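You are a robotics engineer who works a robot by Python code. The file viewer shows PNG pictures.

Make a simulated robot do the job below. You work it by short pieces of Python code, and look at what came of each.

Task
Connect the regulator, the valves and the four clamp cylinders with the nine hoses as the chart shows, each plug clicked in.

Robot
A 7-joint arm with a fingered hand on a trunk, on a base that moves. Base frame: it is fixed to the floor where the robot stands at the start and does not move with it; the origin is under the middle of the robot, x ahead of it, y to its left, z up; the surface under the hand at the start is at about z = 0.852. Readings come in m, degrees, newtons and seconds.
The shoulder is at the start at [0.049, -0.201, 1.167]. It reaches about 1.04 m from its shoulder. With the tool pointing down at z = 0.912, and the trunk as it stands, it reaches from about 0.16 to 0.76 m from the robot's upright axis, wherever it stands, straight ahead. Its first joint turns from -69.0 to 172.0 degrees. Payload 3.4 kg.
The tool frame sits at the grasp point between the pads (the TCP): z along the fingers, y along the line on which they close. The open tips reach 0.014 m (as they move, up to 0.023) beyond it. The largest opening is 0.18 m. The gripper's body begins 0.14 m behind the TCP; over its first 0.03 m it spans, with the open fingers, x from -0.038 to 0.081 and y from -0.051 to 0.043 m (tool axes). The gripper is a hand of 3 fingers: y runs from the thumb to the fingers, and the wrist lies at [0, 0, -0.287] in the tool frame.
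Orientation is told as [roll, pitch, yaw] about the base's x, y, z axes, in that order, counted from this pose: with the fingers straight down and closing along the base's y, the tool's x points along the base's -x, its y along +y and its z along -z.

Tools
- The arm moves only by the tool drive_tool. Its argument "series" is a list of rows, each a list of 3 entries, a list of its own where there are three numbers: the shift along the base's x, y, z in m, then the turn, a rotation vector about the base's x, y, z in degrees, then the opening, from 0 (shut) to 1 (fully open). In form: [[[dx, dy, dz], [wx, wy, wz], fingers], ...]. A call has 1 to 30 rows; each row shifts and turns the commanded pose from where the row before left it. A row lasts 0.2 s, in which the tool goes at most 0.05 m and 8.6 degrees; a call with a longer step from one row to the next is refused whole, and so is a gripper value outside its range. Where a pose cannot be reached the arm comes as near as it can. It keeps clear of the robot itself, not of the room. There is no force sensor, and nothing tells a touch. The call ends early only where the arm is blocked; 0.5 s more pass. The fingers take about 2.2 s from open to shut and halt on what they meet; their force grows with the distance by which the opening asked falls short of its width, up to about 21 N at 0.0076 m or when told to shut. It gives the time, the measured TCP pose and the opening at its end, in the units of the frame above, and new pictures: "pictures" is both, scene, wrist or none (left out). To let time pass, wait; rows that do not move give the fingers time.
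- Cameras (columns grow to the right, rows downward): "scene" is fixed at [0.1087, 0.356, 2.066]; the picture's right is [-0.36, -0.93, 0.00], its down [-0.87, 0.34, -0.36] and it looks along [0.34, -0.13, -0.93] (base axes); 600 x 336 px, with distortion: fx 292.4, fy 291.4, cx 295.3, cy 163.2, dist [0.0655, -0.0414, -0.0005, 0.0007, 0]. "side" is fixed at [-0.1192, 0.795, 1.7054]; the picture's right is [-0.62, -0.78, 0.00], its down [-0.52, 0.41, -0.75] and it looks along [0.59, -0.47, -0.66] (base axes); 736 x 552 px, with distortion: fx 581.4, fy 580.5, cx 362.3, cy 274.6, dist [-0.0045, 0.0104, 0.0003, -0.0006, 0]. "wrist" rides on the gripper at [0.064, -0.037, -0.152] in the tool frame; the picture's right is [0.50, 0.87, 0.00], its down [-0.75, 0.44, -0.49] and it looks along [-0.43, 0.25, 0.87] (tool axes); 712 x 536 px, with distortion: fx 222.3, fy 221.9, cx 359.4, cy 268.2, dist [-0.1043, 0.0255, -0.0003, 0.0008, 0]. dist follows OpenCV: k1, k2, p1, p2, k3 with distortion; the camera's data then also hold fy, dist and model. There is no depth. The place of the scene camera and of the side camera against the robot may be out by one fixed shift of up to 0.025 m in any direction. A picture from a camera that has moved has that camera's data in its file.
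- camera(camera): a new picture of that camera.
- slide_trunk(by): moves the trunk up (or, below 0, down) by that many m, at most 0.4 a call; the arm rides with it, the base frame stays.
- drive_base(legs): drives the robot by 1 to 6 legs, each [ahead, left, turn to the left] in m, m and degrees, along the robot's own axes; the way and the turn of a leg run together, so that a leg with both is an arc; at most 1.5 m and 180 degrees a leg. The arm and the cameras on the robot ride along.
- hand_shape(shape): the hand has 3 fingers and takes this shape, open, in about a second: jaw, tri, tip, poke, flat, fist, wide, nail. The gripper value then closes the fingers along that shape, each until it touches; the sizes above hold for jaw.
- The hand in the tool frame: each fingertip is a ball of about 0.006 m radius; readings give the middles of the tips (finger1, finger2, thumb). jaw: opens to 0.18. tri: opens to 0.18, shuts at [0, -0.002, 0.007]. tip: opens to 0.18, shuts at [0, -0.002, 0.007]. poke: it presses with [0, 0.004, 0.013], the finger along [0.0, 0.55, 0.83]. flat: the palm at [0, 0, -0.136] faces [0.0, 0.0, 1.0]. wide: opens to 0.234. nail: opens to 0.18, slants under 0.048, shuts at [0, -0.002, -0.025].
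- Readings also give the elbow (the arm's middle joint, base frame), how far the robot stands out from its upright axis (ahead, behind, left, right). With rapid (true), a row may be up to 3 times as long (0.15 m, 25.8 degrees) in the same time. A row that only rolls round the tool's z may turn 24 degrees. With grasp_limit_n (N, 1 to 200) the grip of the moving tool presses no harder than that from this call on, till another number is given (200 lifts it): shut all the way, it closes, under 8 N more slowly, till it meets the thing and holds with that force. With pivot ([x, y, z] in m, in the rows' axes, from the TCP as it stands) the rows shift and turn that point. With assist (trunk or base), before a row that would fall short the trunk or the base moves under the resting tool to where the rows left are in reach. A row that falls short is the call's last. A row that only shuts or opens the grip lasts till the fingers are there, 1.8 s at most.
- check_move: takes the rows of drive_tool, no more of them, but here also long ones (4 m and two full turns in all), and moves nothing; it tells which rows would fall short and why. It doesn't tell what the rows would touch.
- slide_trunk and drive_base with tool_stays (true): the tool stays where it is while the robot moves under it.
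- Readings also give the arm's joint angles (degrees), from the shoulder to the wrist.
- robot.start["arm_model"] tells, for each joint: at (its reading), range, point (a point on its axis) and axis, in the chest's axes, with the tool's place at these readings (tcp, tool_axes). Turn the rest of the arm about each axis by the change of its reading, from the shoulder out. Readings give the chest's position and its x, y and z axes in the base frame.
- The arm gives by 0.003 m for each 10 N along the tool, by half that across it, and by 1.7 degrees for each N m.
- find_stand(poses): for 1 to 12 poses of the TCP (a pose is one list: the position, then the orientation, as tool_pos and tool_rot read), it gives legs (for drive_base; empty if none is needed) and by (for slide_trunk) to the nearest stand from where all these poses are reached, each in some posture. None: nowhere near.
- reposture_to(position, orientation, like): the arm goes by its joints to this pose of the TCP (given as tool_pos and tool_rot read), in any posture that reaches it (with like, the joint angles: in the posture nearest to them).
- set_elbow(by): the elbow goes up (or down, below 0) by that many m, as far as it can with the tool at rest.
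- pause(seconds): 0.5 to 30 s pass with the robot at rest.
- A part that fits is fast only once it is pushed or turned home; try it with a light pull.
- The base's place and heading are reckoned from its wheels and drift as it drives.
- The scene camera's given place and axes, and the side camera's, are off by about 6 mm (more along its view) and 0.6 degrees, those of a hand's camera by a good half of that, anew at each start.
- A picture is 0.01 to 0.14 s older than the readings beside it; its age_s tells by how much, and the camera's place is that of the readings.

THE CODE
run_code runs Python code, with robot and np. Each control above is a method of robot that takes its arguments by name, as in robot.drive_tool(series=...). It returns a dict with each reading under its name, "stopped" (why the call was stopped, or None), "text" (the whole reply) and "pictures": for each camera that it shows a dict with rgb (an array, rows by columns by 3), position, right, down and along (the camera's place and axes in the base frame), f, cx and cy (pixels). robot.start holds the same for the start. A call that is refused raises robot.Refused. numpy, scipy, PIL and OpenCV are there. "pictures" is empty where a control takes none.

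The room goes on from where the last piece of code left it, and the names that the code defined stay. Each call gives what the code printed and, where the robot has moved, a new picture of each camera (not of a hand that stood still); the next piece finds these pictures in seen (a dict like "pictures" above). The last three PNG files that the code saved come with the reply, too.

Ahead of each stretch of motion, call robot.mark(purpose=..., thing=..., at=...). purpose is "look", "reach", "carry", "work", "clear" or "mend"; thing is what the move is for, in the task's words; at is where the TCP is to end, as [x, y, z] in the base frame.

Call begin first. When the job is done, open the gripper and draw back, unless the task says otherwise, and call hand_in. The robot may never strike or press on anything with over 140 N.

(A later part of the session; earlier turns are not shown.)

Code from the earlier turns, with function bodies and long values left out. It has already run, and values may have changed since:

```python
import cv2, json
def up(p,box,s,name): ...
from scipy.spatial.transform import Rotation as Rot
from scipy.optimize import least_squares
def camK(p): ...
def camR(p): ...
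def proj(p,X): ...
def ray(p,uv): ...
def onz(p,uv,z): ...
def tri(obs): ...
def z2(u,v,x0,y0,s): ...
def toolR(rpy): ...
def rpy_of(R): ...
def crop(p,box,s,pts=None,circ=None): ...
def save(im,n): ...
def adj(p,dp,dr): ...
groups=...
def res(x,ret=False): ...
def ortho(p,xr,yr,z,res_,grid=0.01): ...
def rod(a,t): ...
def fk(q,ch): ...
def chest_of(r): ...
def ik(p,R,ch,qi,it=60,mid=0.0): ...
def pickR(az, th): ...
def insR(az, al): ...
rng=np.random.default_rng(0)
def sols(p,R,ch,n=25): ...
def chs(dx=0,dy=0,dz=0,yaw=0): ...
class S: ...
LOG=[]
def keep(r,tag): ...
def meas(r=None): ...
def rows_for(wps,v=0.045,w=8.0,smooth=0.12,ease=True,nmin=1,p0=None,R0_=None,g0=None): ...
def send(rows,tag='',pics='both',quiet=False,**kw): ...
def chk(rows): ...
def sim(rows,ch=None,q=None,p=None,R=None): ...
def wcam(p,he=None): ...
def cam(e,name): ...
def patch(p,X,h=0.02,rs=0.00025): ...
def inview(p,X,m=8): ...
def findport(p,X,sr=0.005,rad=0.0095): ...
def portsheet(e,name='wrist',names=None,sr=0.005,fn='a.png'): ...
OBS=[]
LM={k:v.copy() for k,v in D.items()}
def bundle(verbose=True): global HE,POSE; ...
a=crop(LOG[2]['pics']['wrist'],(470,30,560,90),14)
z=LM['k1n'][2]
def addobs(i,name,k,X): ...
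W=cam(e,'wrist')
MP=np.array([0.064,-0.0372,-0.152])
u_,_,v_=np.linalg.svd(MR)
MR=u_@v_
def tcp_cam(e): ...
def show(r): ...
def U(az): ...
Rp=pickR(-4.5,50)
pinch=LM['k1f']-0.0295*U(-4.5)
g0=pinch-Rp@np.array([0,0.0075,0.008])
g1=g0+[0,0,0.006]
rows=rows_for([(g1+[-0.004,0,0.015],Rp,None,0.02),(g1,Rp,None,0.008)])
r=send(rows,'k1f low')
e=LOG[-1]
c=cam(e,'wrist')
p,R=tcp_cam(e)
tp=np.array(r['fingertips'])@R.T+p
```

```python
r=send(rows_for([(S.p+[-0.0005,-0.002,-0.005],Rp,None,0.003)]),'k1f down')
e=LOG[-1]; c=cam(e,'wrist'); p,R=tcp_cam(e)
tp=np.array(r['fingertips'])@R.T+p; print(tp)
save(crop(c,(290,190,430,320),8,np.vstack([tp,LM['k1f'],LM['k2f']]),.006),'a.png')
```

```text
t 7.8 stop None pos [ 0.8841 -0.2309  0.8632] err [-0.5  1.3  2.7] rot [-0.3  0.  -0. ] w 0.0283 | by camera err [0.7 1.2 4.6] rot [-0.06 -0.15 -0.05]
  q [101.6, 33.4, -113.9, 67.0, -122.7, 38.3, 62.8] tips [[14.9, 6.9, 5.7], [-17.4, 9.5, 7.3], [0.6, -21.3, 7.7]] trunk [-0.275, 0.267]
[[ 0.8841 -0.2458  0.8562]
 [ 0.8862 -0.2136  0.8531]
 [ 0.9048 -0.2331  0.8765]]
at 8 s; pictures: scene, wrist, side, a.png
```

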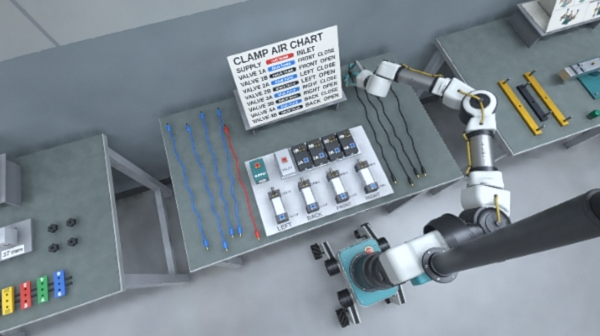

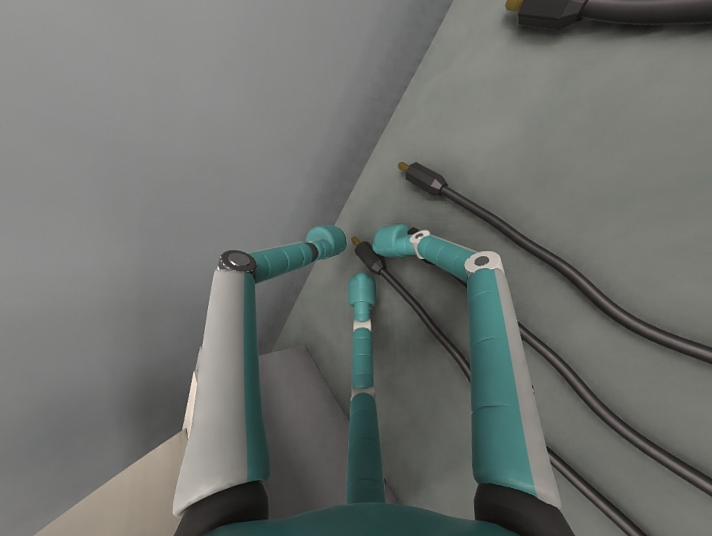

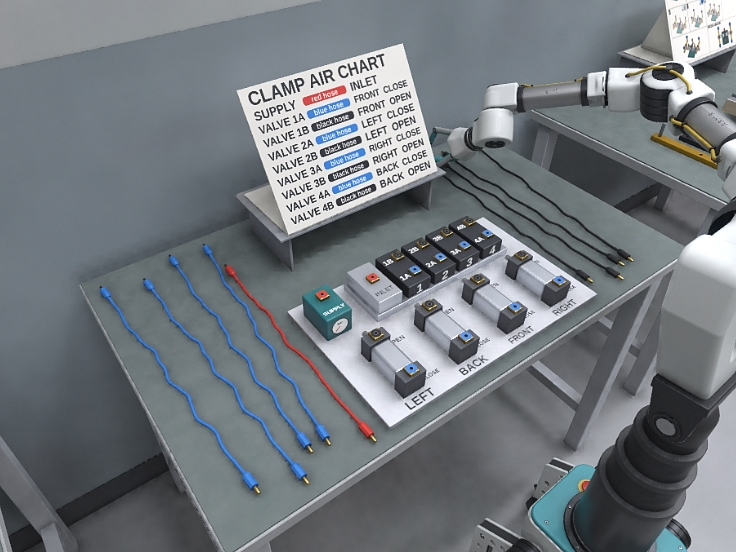

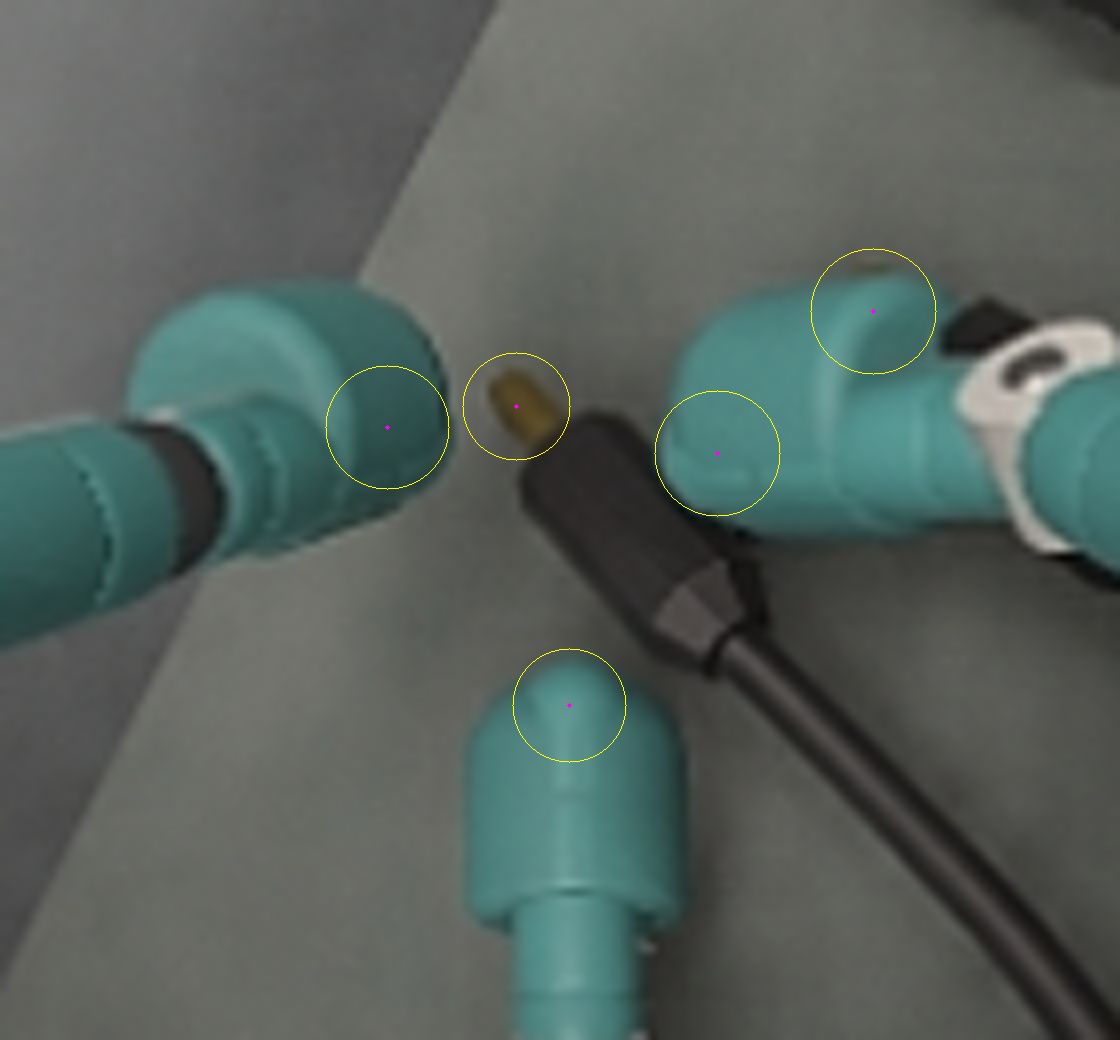

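```python
ER=np.array([[np.cos(np.radians(a)),np.sin(np.radians(a)),0] for a in (30,150,270)])
def cap_pts(B,er,d,rc,z0,z1,rr,tilt=0,ball=0.006):
    ez=np.array([0,0,1.]); et=np.cross(ez,er)
    ez,er=ez*np.cos(tilt)-er*np.sin(tilt),er*np.cos(tilt)+ez*np.sin(tilt)
    a=np.linspace(0,2*np.pi,48,endpoint=False); out=[]
    for b in np.linspace(0,np.pi/2,6):
        rad=rc-rr+rr*np.cos(b)
        for zz in (z1-rr+rr*np.sin(b),z0+rr-rr*np.sin(b)):
            out.append(B+d*er+zz*ez+rad*(np.outer(np.cos(a),er)+np.outer(np.sin(a),et)))
    if ball:
        for b in np.linspace(0,np.pi/2,7): out.append(B+ball*np.sin(b)*ez+ball*np.cos(b)*(np.outer(np.cos(a),er)+np.outer(np.sin(a),et)))
    return np.vstack(out)
def tealmask(im):
    f=im.astype(np.float32); return (f[...,1]+f[...,2])/2-f[...,0]
def toolcam(e):
    w=cam(e,'wrist'); p,R=tcp_cam(e); q=dict(w); q['position']=R.T@(w['position']-p)
    for k in ('right','down','along'): q[k]=R.T@w[k]
    return q
# outline points of the pads where they stand against the background
data=[]
for i in (0,1,2):
    e=LOG[i]; c=toolcam(e); T=np.array(e['r']['fingertips']); sc_=6
    big=cv2.resize(tealmask(c['rgb']),None,fx=sc_,fy=sc_,interpolation=cv2.INTER_CUBIC)
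    for j in range(3):
        B=ER[j]*np.linalg.norm(T[:,:2],axis=1).mean()+[0,0,T[:,2].mean()]
        ctr=proj(c,B+0.0053*ER[j]+[0,0,-0.006])[0]; base=proj(c,B+[0,0,-0.04])[0]; back=(base-ctr)/np.linalg.norm(base-ctr)
        pts=[]
        for a in np.radians(np.arange(0,360,8)):
            dv=np.array([np.cos(a),np.sin(a)])
            if dv@back>0.25: continue
            ts=np.arange(5,40,0.1); uv=ctr+ts[:,None]*dv; val=big[((uv[:,1]+.5)*sc_).astype(int),((uv[:,0]+.5)*sc_).astype(int)]
            k=np.argmax(val<18)
            if k>30:
                hi=val[k-25:k-15].mean(); lo=val[k+10:k+20].mean(); k=np.argmax((val<(hi+lo)/2)&(np.arange(len(val))>k-15)); pts.append(uv[k])
        data.append((i,j,c,B,np.array(pts)))
def hull(c,P3): return cv2.convexHull(proj(c,P3).astype(np.float32))
def fcap(x):
    r=[]
    for n,(i,j,c,B,pts) in enumerate(data):
        h=hull(c,cap_pts(B+x[6+3*n:9+3*n]*1e-3,ER[j],*(x[:5]*1e-3),tilt=x[5]*0.01,ball=0.006))
        r+= [cv2.pointPolygonTest(h,(float(u),float(v)),True)/0.3 for u,v in pts]
    return np.r_[r,x[6:]/0.5,x[5]/3]
s_=least_squares(fcap,np.r_[5.3,11.3,-17,3,3,0.1,np.full(3*len(data),0.1)],loss='soft_l1',diff_step=0.02,x_scale=1)
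print(s_.cost,len(s_.fun),s_.x[:6],s_.x[6:].reshape(-1,3).round(1))
tiles=[]
for n,(i,j,c,B,pts) in enumerate(data):
    u,v=proj(c,B)[0].astype(int); t=crop(c,(u-35,v-30,u+35,v+35),6)
    h=hull(c,cap_pts(B+s_.x[6+3*n:9+3*n]*1e-3,ER[j],*(s_.x[:5]*1e-3),tilt=s_.x[5]*.01))
    cv2.polylines(t,[(((h[:,0]+.5-[u-35,v-30])*6-.5)).round().astype(np.int32)],True,(255,255,0),1)
    for q in pts: cv2.circle(t,tuple((((q+.5-[u-35,v-30])*6-.5)).round().astype(int).tolist()),1,(255,0,0),-1)
    tiles.append(t)
save(np.vstack([np.hstack(tiles[i:i+3]) for i in (0,3,6)]),'a.png')
```

```text
435.97758775058594 262 [  4.6666  11.2422 -23.3277   4.2791   7.7447  55.288 ] [[ 0.2  1.6  0.8]
 [ 0.   0.7 -0.4]
 [-1.1  1.   0.1]
 [ 1.4 -0.2  0. ]
 [ 0.1  0.2 -0. ]
 [-0.   0.1  0.2]
 [ 1.1 -0.7 -0.1]
 [ 0.6 -0.4 -0.1]
 [ 0.3 -0.1  0.1]]
at 8 s; pictures: a.png
```

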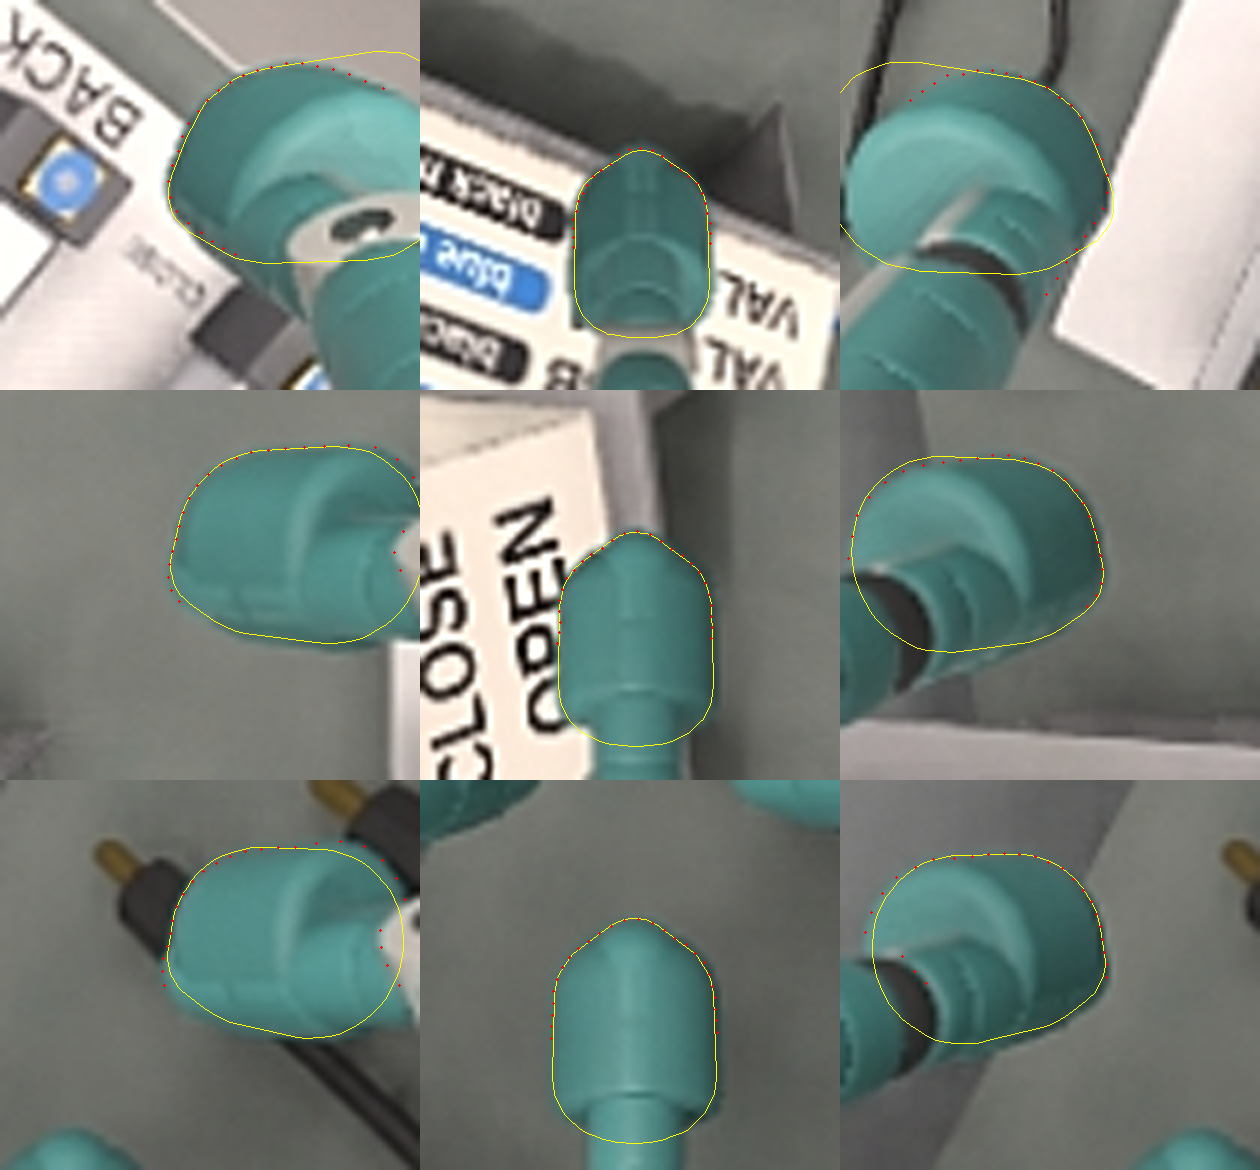

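```python
def fcap(x):
    r=[]
    for n,(i,j,c,B,pts) in enumerate(data):
        h=hull(c,cap_pts(B+x[8+3*n:11+3*n]*1e-3,ER[j],*(x[:5]*1e-3),tilt=np.radians(x[5+i]),ball=0.006))
        r+= [cv2.pointPolygonTest(h,(float(u),float(v)),True)/0.3 for u,v in pts]
    return np.r_[r,x[8:]/0.5]
def jac(x):
    f0=fcap(x); return np.stack([(fcap(x+0.1*np.eye(len(x))[k])-f0)/0.1 for k in range(len(x))],1)
s_=least_squares(fcap,np.r_[5.3,11.3,-17,3,3,0.1,20,30,np.full(3*len(data),0.)],jac=jac,loss='cauchy',max_nfev=60)
print(s_.cost,len(s_.fun),s_.x[:8],s_.x[8:].reshape(-1,3).round(1))
tiles=[]
for n,(i,j,c,B,pts) in enumerate(data):
    u,v=proj(c,B)[0].astype(int); t=crop(c,(u-45,v-30,u+45,v+45),5)
    h=hull(c,cap_pts(B+s_.x[8+3*n:11+3*n]*1e-3,ER[j],*(s_.x[:5]*1e-3),tilt=np.radians(s_.x[5+i])))
    cv2.polylines(t,[(((h[:,0]+.5-[u-45,v-30])*5-.5)).round().astype(np.int32)],True,(255,255,0),1)
    tiles.append(t)
save(np.vstack([np.hstack(tiles[i:i+3]) for i in (0,3,6)]),'a.png')
e=LOG[1]; p,R=tcp_cam(e); tp=np.array(e['r']['fingertips'])@R.T+p
save(crop(cam(e,'side'),(455,55,565,165),9,tp,.006),'b.png')
```

```text
89.98608364629906 261 [  5.5413  11.3609 -24.3174   5.4085   8.561  -11.2426  22.4542  33.9737] [[ 1.1  0.3 -0.2]
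 [ 0.1  0.7  0. ]
 [ 0.1 -0.1  0.1]
 [ 1.3 -0.1 -0.1]
 [ 0.1  0.3  0.1]
 [ 0.1 -0.   0.2]
 [ 0.2 -0.5  0. ]
 [ 0.4 -0.3 -0.1]
 [-0.3  0.6  0. ]]
at 8 s; pictures: a.png, b.png
```

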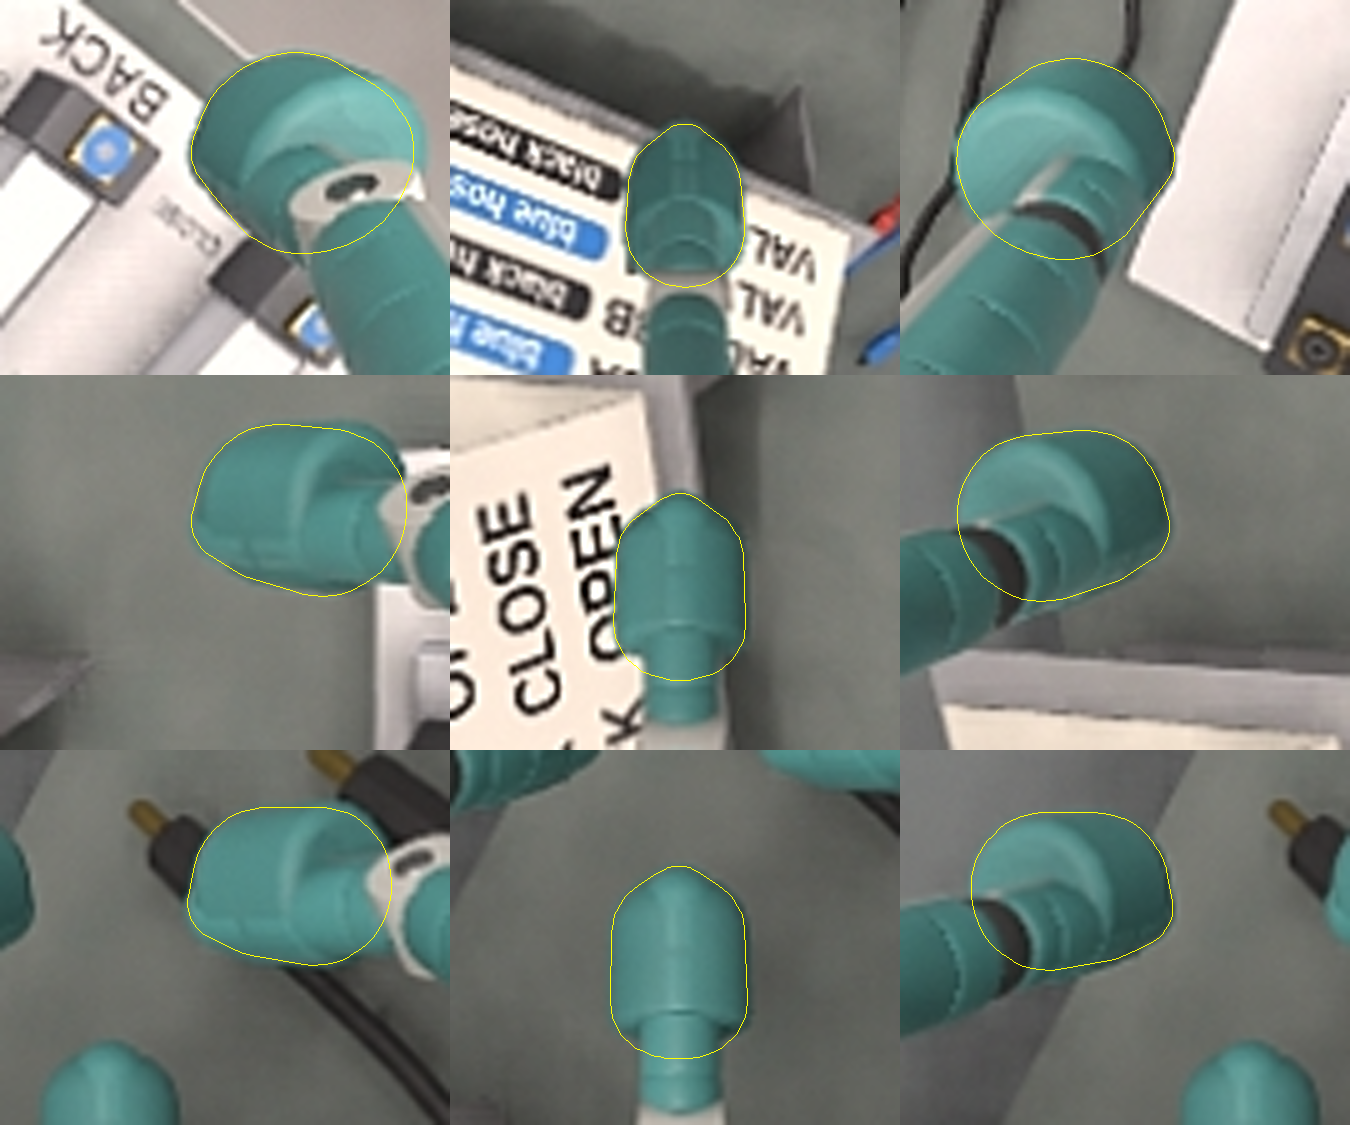

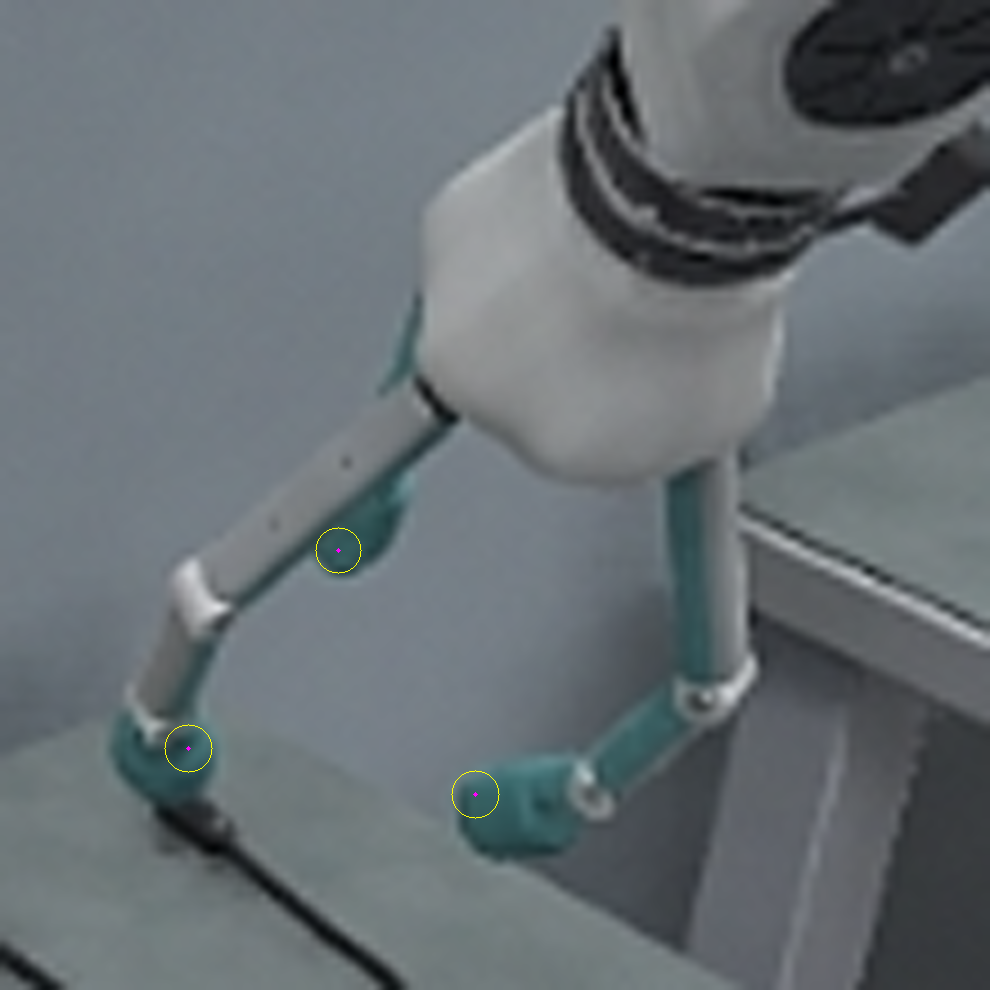

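```python
tiles=[]
for i,bx in ((0,(460,165,580,285)),(1,(400,185,540,285)),(2,(370,200,510,300))):
    t=crop(LOG[i]['pics']['wrist'],bx,8); tiles.append(t[:800,:960] if i==0 else t)
save(crop(LOG[0]['pics']['wrist'],(460,165,580,285),8),'a.png'); save(tiles[1],'b.png'); save(tiles[2],'c.png')
```

```text
at 8 s; pictures: a.png, b.png, c.png
```

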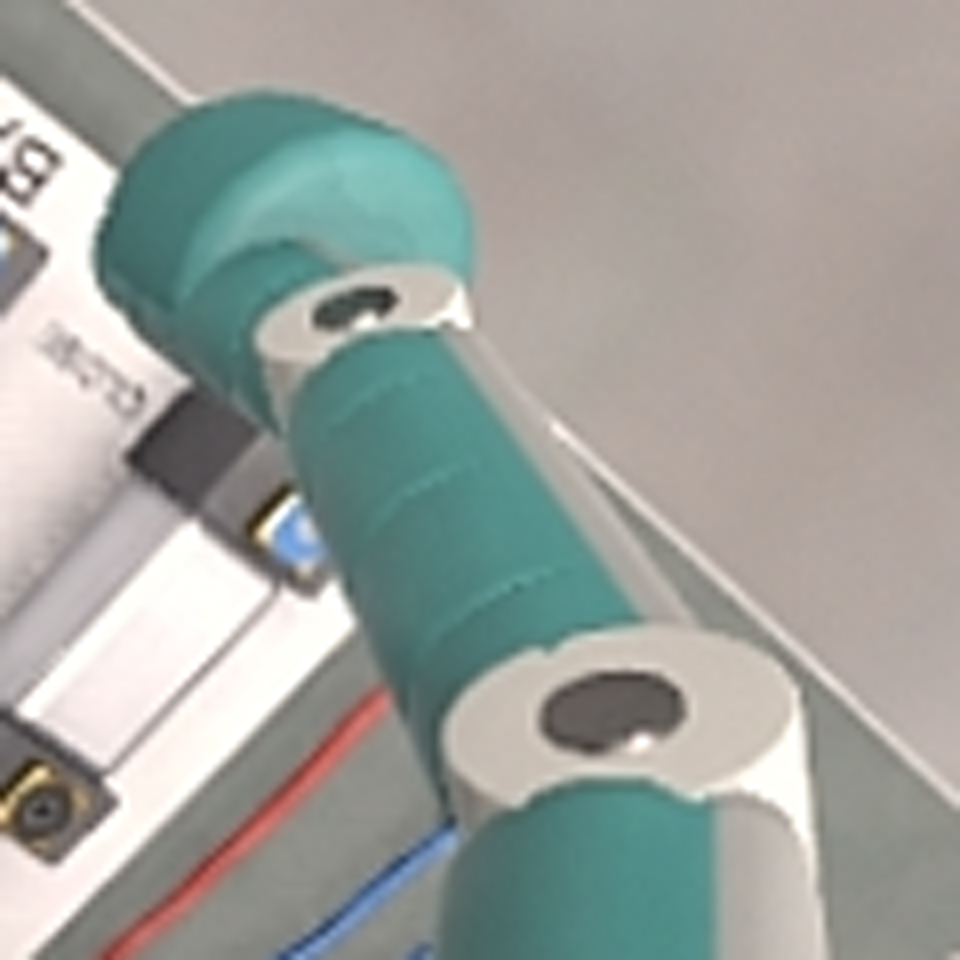

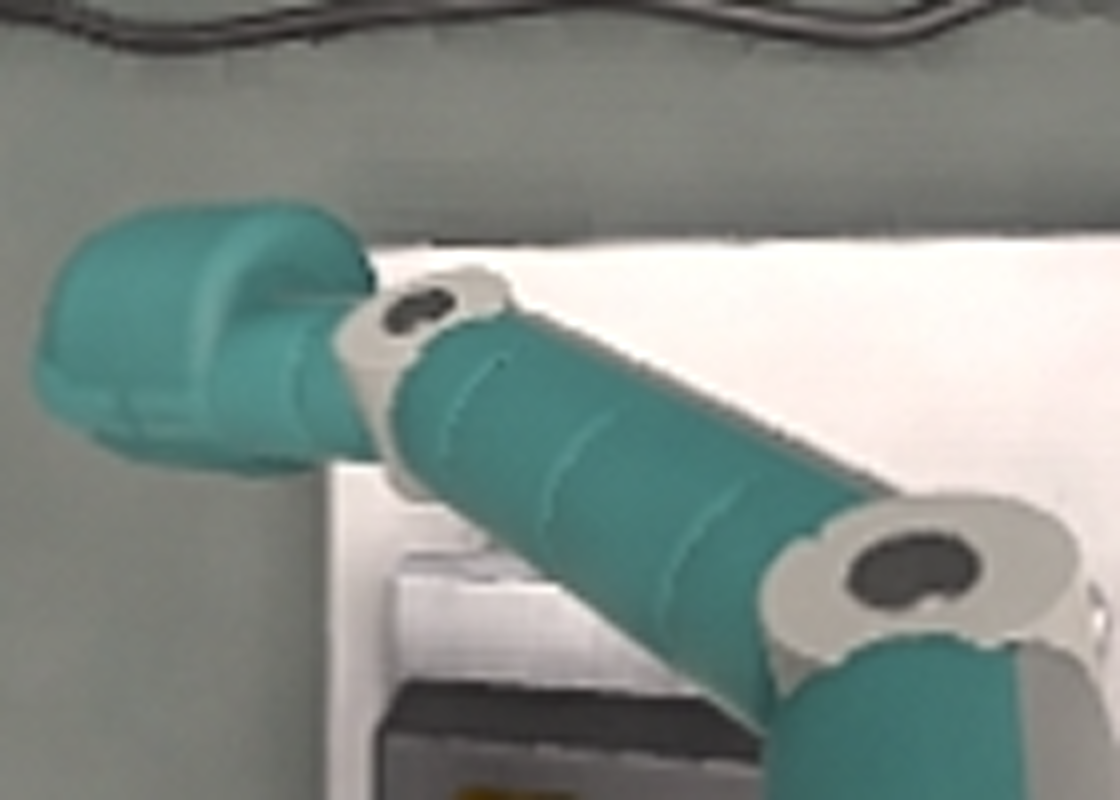

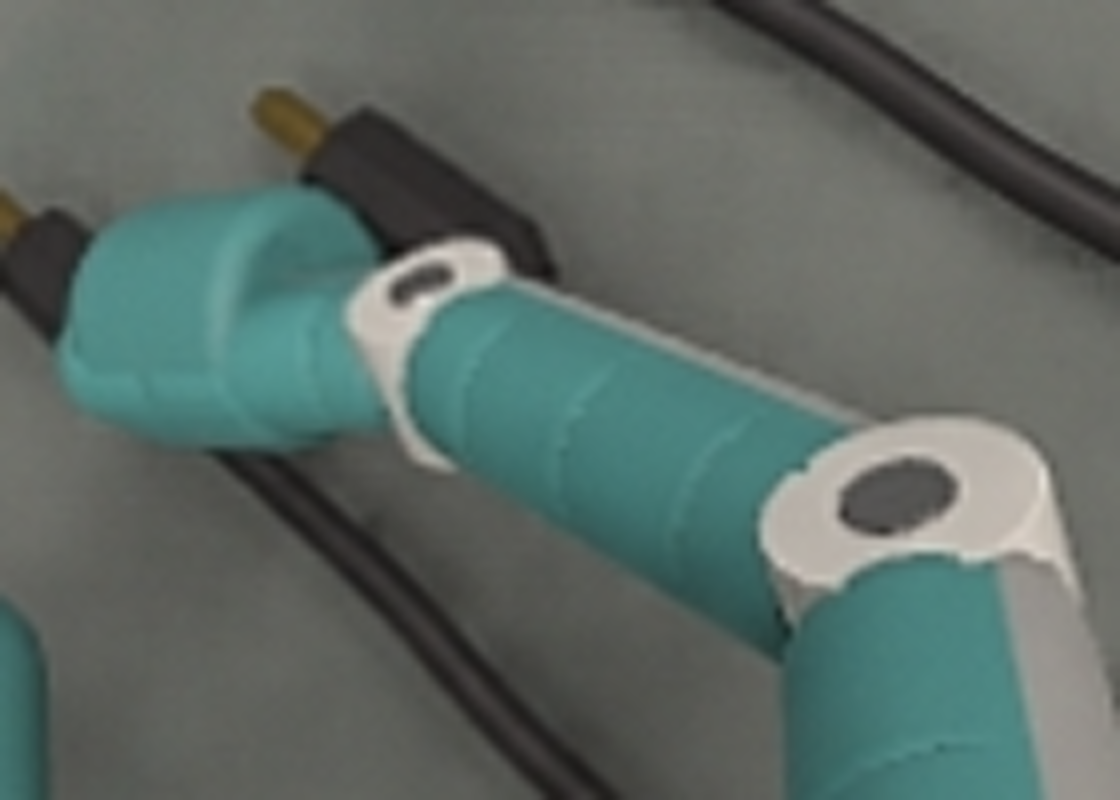

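```python
def infinger(c,uv,j,off):
    et=np.cross([0,0,1.],ER[j]); sgn=np.sign(c['position']@et); d=ray(c,uv)[0]
    t=(sgn*off-c['position']@et)/(d@et); X=c['position']+t*d; return np.array([X@ER[j],X[2]])
J={0:(z2(615,714,460,165,8),z2(357,310,460,165,8)),1:(z2(915,572,400,185,8),z2(421,312,400,185,8)),2:(z2(899,497,370,200,8),z2(422,285,370,200,8))}
for o1_,o2_ in ((0.009,0.008),(0.010,0.009)):
  for i,(a,b) in J.items():
    c=toolcam(LOG[i]); T=np.array(LOG[i]['r']['fingertips']); B=np.array([np.linalg.norm(T[:,:2],axis=1).mean(),T[:,2].mean()])
    A=infinger(c,a,0,o1_); Dp=infinger(c,b,0,o2_)
    an=lambda v:np.degrees(np.arctan2(-v[0],v[1])).round(1)
    print(i,'PIP',A,'DIP',Dp,'tip',B,'L2',np.linalg.norm(Dp-A).round(4),an(Dp-A),'L3',np.linalg.norm(B-Dp).round(4),an(B-Dp))
```

```text
0 PIP [ 0.0756 -0.0833] DIP [ 0.0916 -0.0353] tip [0.0963 0.007 ] L2 0.0505 -18.4 L3 0.0426 -6.3
1 PIP [ 0.0698 -0.0792] DIP [ 0.064  -0.0291] tip [0.0426 0.0066] L2 0.0504 6.6 L3 0.0417 31.0
2 PIP [ 0.0596 -0.0741] DIP [ 0.0464 -0.0251] tip [0.0211 0.0083] L2 0.0508 15.1 L3 0.0418 37.1
0 PIP [ 0.075  -0.0844] DIP [ 0.0906 -0.0372] tip [0.0963 0.007 ] L2 0.0497 -18.4 L3 0.0446 -7.2
1 PIP [ 0.0692 -0.0804] DIP [ 0.0635 -0.0311] tip [0.0426 0.0066] L2 0.0496 6.6 L3 0.0432 29.0
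2 PIP [ 0.0592 -0.0754] DIP [ 0.0462 -0.0272] tip [0.0211 0.0083] L2 0.0499 15.1 L3 0.0434 35.3
at 8 s; pictures: none, as the robot has not moved
```

```python
TILT={0:-6.5,1:30.,2:36.5}
data2=[]
for (i,j,c,B,pts) in data:
    ax=np.array([0,0,1.])*np.cos(np.radians(TILT[i]))-ER[j]*np.sin(np.radians(TILT[i]))
    ctr=proj(c,B+0.0053*ER[j]-0.006*ax)[0]; fw=proj(c,B+0.0053*ER[j]+0.01*ax)[0]-ctr; fw/=np.linalg.norm(fw)
    dv=pts-ctr; dv/=np.linalg.norm(dv,axis=1,keepdims=True)
    data2.append((i,j,c,B,pts[dv@fw>-0.2]))
def fcap(x):
    r=[]
    for n,(i,j,c,B,pts) in enumerate(data2):
        h=hull(c,cap_pts(B+x[5+3*n:8+3*n]*1e-3,ER[j],x[0]*1e-3,x[1]*1e-3,-0.020,x[2]*1e-3,x[3]*1e-3,tilt=np.radians(TILT[i]),ball=x[4]*1e-3))
        r+= [cv2.pointPolygonTest(h,(float(u),float(v)),True)/0.3 for u,v in pts]
    return np.r_[r,x[5:]/0.6]
for rr0 in (2,4,6):
    s_=least_squares(fcap,np.r_[5.3,11.3,3,rr0,6,np.zeros(27)],jac=jac,loss='cauchy',max_nfev=60); print(s_.cost,len(s_.fun),s_.x[:5])
x=s_.x
tiles=[]
for n,(i,j,c,B,pts) in enumerate(data2):
    u,v=proj(c,B)[0].astype(int); t=crop(c,(u-45,v-30,u+45,v+45),5)
    h=hull(c,cap_pts(B+x[5+3*n:8+3*n]*1e-3,ER[j],x[0]*1e-3,x[1]*1e-3,-0.020,x[2]*1e-3,x[3]*1e-3,tilt=np.radians(TILT[i]),ball=x[4]*1e-3))
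    cv2.polylines(t,[(((h[:,0]+.5-[u-45,v-30])*5-.5)).round().astype(np.int32)],True,(255,255,0),1)
    tiles.append(t)
save(np.vstack([np.hstack(tiles[i:i+3]) for i in (0,3,6)]),'a.png')
tiles=[];t2=[]
for i,j in ((0,0),(0,1),(1,0),(1,1)):
    e=LOG[i]; c=cam(e,'side'); p,R=tcp_cam(e); B=np.array(e['r']['fingertips'][j]); u,v=proj(c,R@B+p)[0].astype(int)
    t=crop(c,(u-16,v-20,u+18,v+14),12); t2.append(t.copy())
    h=hull(c,cap_pts(B,ER[j],x[0]*1e-3,x[1]*1e-3,-0.020,x[2]*1e-3,x[3]*1e-3,tilt=np.radians(TILT[i]),ball=x[4]*1e-3)@R.T+p)
    cv2.polylines(t,[(((h[:,0]+.5-[u-16,v-20])*12-.5)).round().astype(np.int32)],True,(255,255,0),1); tiles.append(t)
save(np.vstack([np.hstack(tiles),np.hstack(t2)]),'b.png')
```

```text
39.309278206670996 221 [ 5.2802 11.3933  5.0784  8.8595  5.9086]
39.3088477983644 221 [ 5.2798 11.3933  5.0798  8.8624  5.9085]
39.30875449686695 221 [ 5.2793 11.3933  5.08    8.863   5.9087]
at 8 s; pictures: a.png, b.png
```

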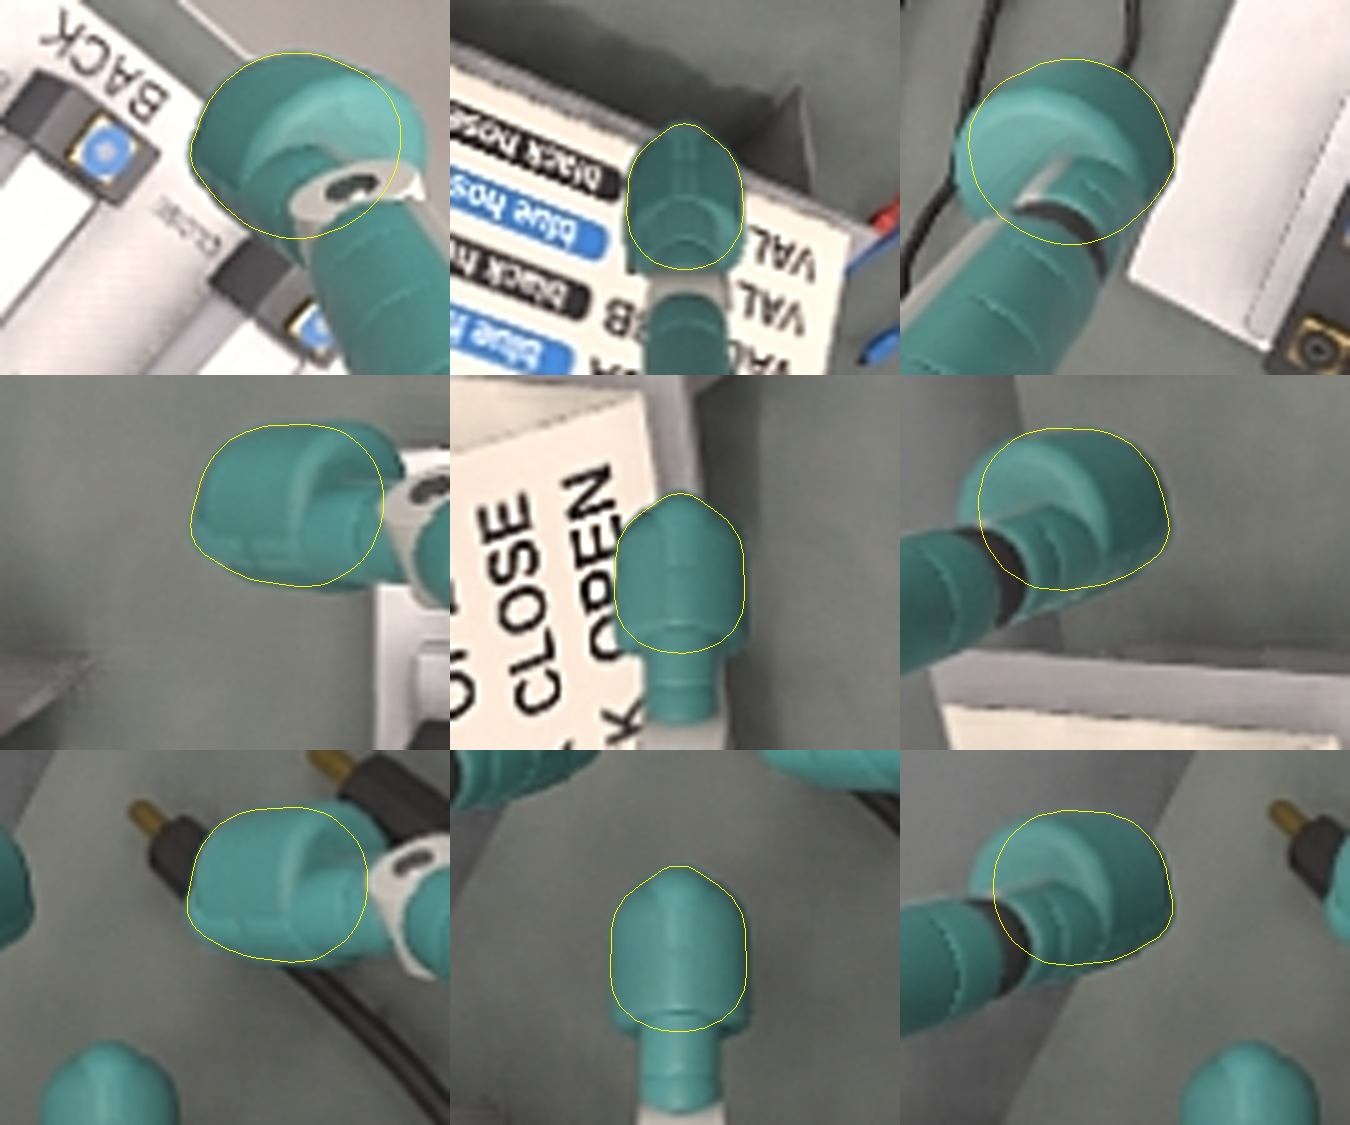

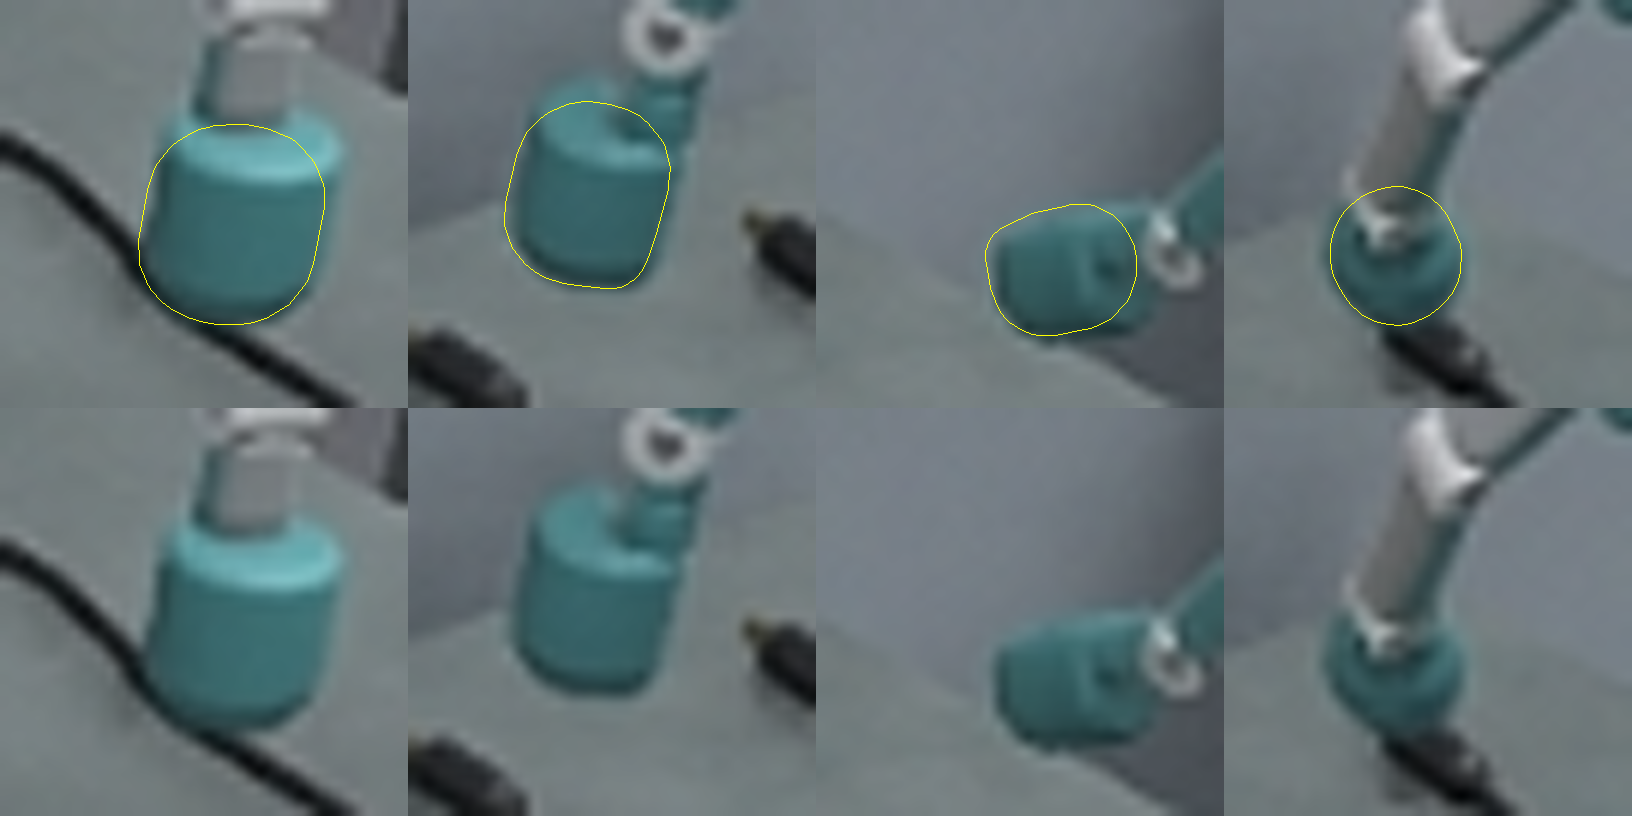

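```python
ZT=0.842
def plug_sdf(X,ball,az,z=None):
    u=U(az); v=np.cross([0,0,1.],u); d=X-ball; s1=d@u; a=np.abs(d@v); b=np.abs(d[:,2])
    rad=np.maximum(np.maximum(a,b),(a+b)/np.sqrt(2))-0.0066
    body=np.maximum(np.maximum(rad+np.maximum(0,-0.036-s1)*0.45,s1+0.012),-0.042-s1)
    pin=np.linalg.norm(d-np.clip(s1,-0.012,0)[:,None]*u,axis=1)-0.003
    return np.minimum(body,pin)
def link_pts(B,er,tilt,r=0.006,L=0.042):
    ez=np.array([0,0,1.]); ax=ez*np.cos(tilt)-er*np.sin(tilt); g=rng.normal(size=(600,3)); g/=np.linalg.norm(g,axis=1,keepdims=True)
    return np.vstack([B-t*ax+r*g for t in np.linspace(0,L,25)])
def cap_dense(B,er,tilt): return np.vstack([cap_pts(B,er,0.0053,0.0114,z0,0.005,0.0088,tilt,0) for z0 in np.linspace(-0.024,-0.013,8)])
for i in (3,4):
    e=LOG[i]; p,R=tcp_cam(e); T=np.array(e['r']['fingertips'])
    for j in (0,1):
        t=np.radians(36.5 if not(i==4 and j==0) else 42)
        C=cap_dense(T[j],ER[j],t)@R.T+p; Lk=link_pts(T[j],ER[j],t)@R.T+p
        print(i,j,'cap: table %.1f k2 %.1f | core: table %.1f k2 %.1f'%((C[:,2].min()-ZT)*1e3,plug_sdf(C,LM['k2f'],-3).min()*1e3,(Lk[:,2].min()-ZT)*1e3,plug_sdf(Lk,LM['k2f'],-3).min()*1e3))
for i in (2,3,4): save(ortho(cam(LOG[i],'wrist'),(0.80,0.93),(-0.32,-0.2),0.8486,0.00025),'abc'[i-2]+'.png')
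```

```text
3 0 cap: table -2.4 k2 -5.1 | core: table 5.5 k2 0.2
3 1 cap: table -1.3 k2 41.7 | core: table 6.6 k2 41.0
4 0 cap: table -0.1 k2 -4.6 | core: table 8.2 k2 0.7
4 1 cap: table -2.8 k2 38.7 | core: table 5.1 k2 38.0
at 8 s; pictures: a.png, b.png, c.png
```

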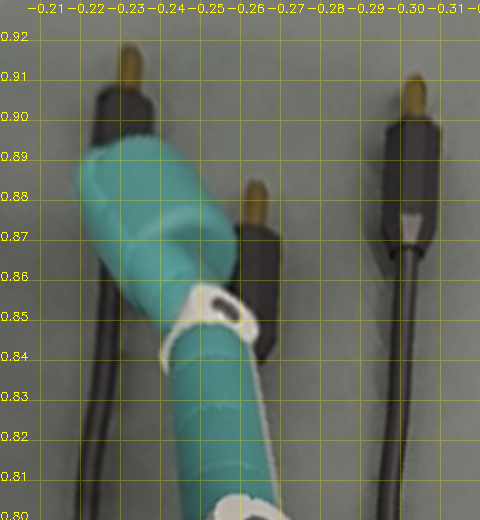

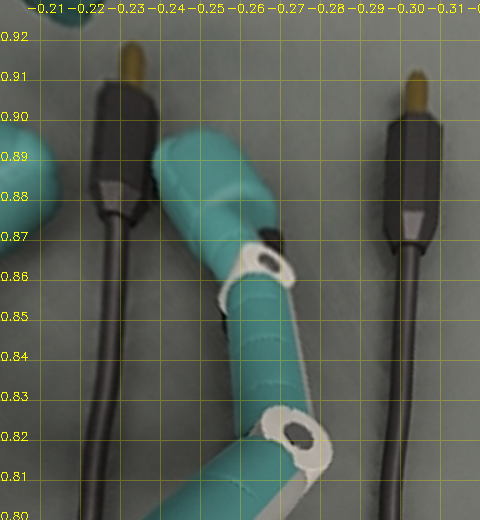

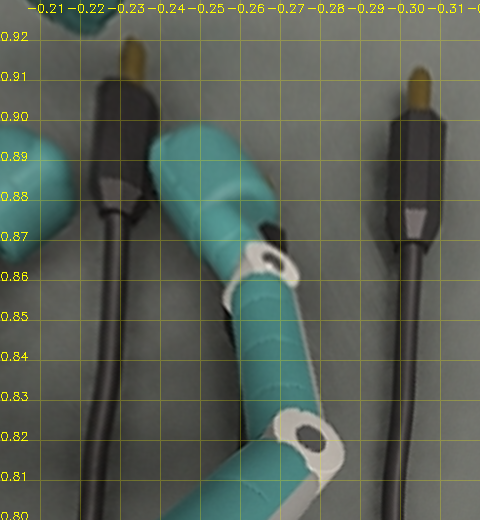

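```python
S.p=S.p+np.array([0.0004,0.0019,0.0010])
PINCH=np.array([0,0.0073,0.008])
def look(extra=None,fn='a.png',box=(300,200,420,320),s=9,circ=.006):
    e=LOG[-1]; c=cam(e,'wrist'); p,R=tcp_cam(e); tp=np.array(e['r']['fingertips'])@R.T+p
    pts=tp if extra is None else np.vstack([tp,extra]); save(crop(c,box,s,pts,circ),fn); return tp
Rp=pickR(-4.5,42); pinch=LM['k1f']-0.0305*U(-4.5)+[0,0.0025,0]
g0=pinch-Rp@PINCH
r=send(rows_for([(g0+[0,0,0.002],Rp,None,0.003)],nmin=3),'k1f settle')
print(look())
```

```text
t 9.1 stop None pos [ 0.886  -0.227   0.8629] err [0.5 0.7 1.5] rot [-0.2 -0.1  0.1] w 0.0296 | by camera err [ 1.1 -0.6  2.9] rot [ 0.14 -0.06  0.  ]
  q [100.7, 31.3, -111.6, 58.7, -105.9, 42.0, 45.5] tips [[20.6, 14.2, 8.0], [-17.4, 9.5, 7.3], [0.6, -21.3, 7.7]] trunk [-0.275, 0.267]
[[ 0.8798 -0.2485  0.8488]
 [ 0.8858 -0.2108  0.8525]
 [ 0.9075 -0.2306  0.8728]]
at 9 s; pictures: scene, wrist, side, a.png
```

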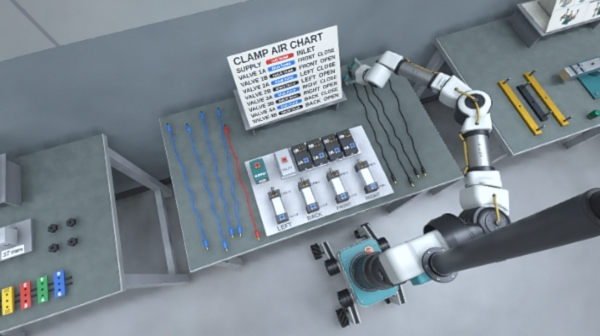

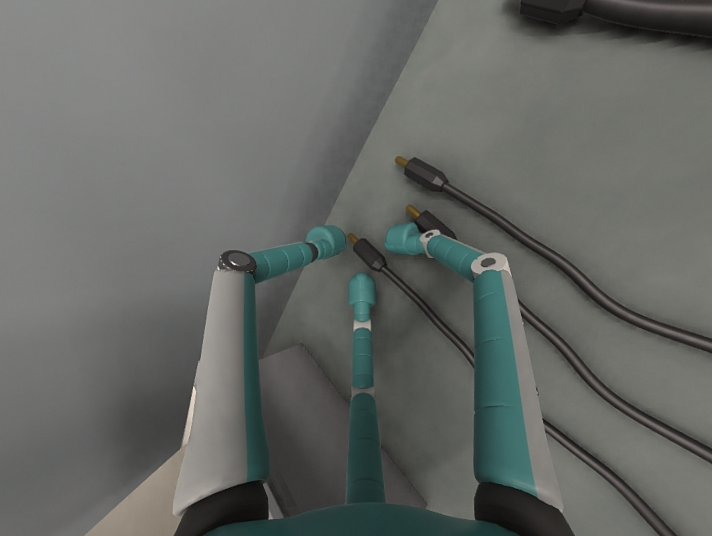

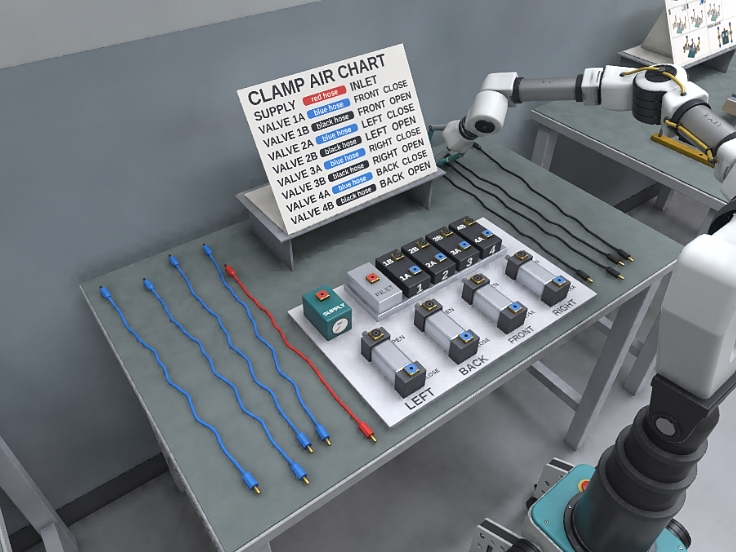

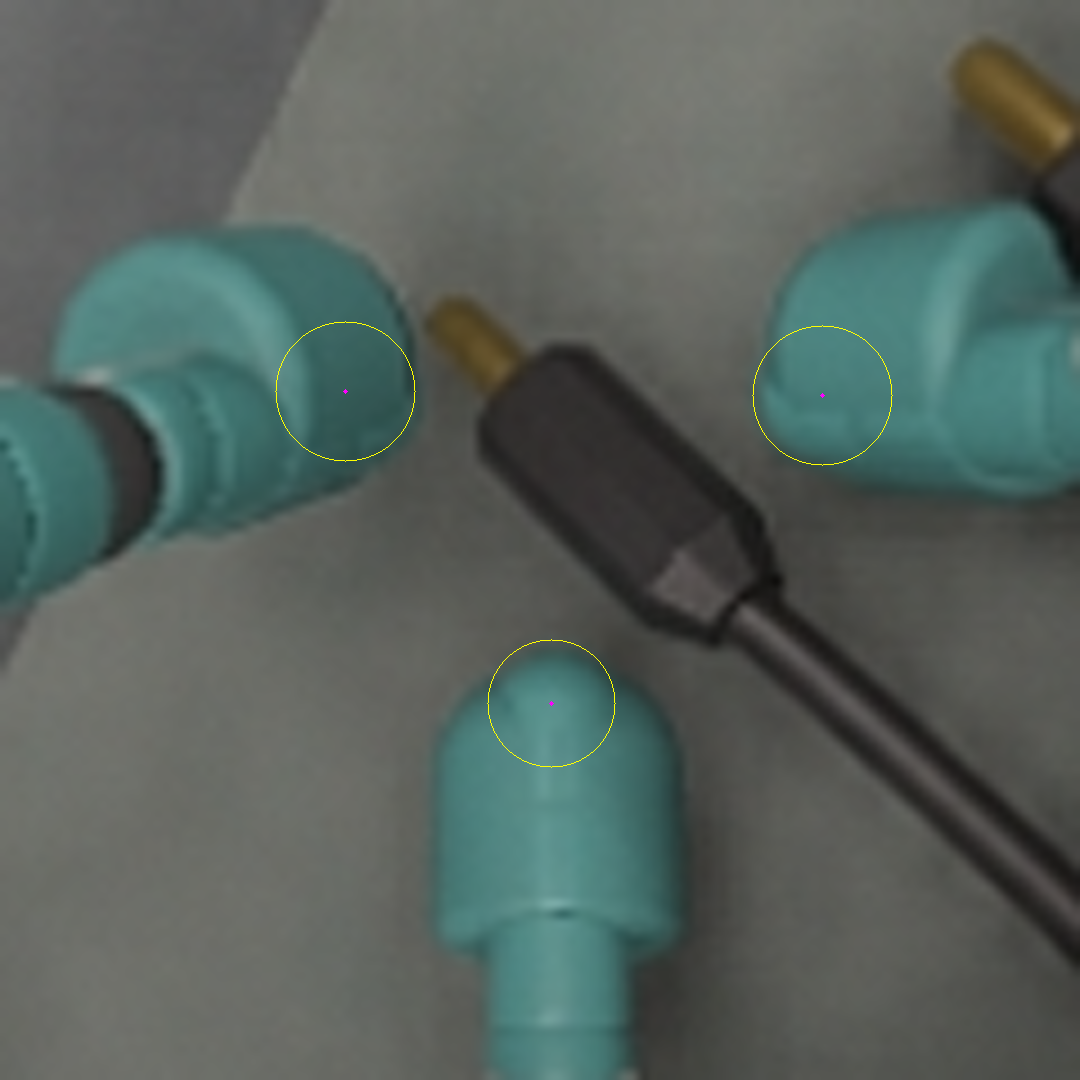

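```python
robot.mark(purpose='mend',thing='far plug of the first black hose',at=g0.tolist())
r=send([[[0,0,0.002],[0,0,0],0.135],[[0,0,0],[0,0,0],0.135]],'k1f ease')
print(look())
save(ortho(cam(LOG[-1],'wrist'),(0.82,0.93),(-0.3,-0.2),0.8486,0.00015),'b.png')
```

```text
t 10.6 stop None pos [ 0.8849 -0.229   0.864 ] err [-0.6 -1.3  0.6] rot [-0.1 -0.1  0. ] w 0.0239 | by camera err [-0.3 -0.8  0.9] rot [0.13 0.01 0.04]
  q [100.8, 31.5, -111.6, 58.9, -105.8, 42.1, 45.4] tips [[15.8, 10.0, 6.5], [-15.9, 8.5, 7.1], [0.2, -18.1, 7.2]] trunk [-0.275, 0.267]
[[ 0.8809 -0.244   0.8527]
 [ 0.8849 -0.2125  0.8533]
 [ 0.9034 -0.2302  0.871 ]]
at 11 s; pictures: scene, wrist, side, a.png, b.png
```

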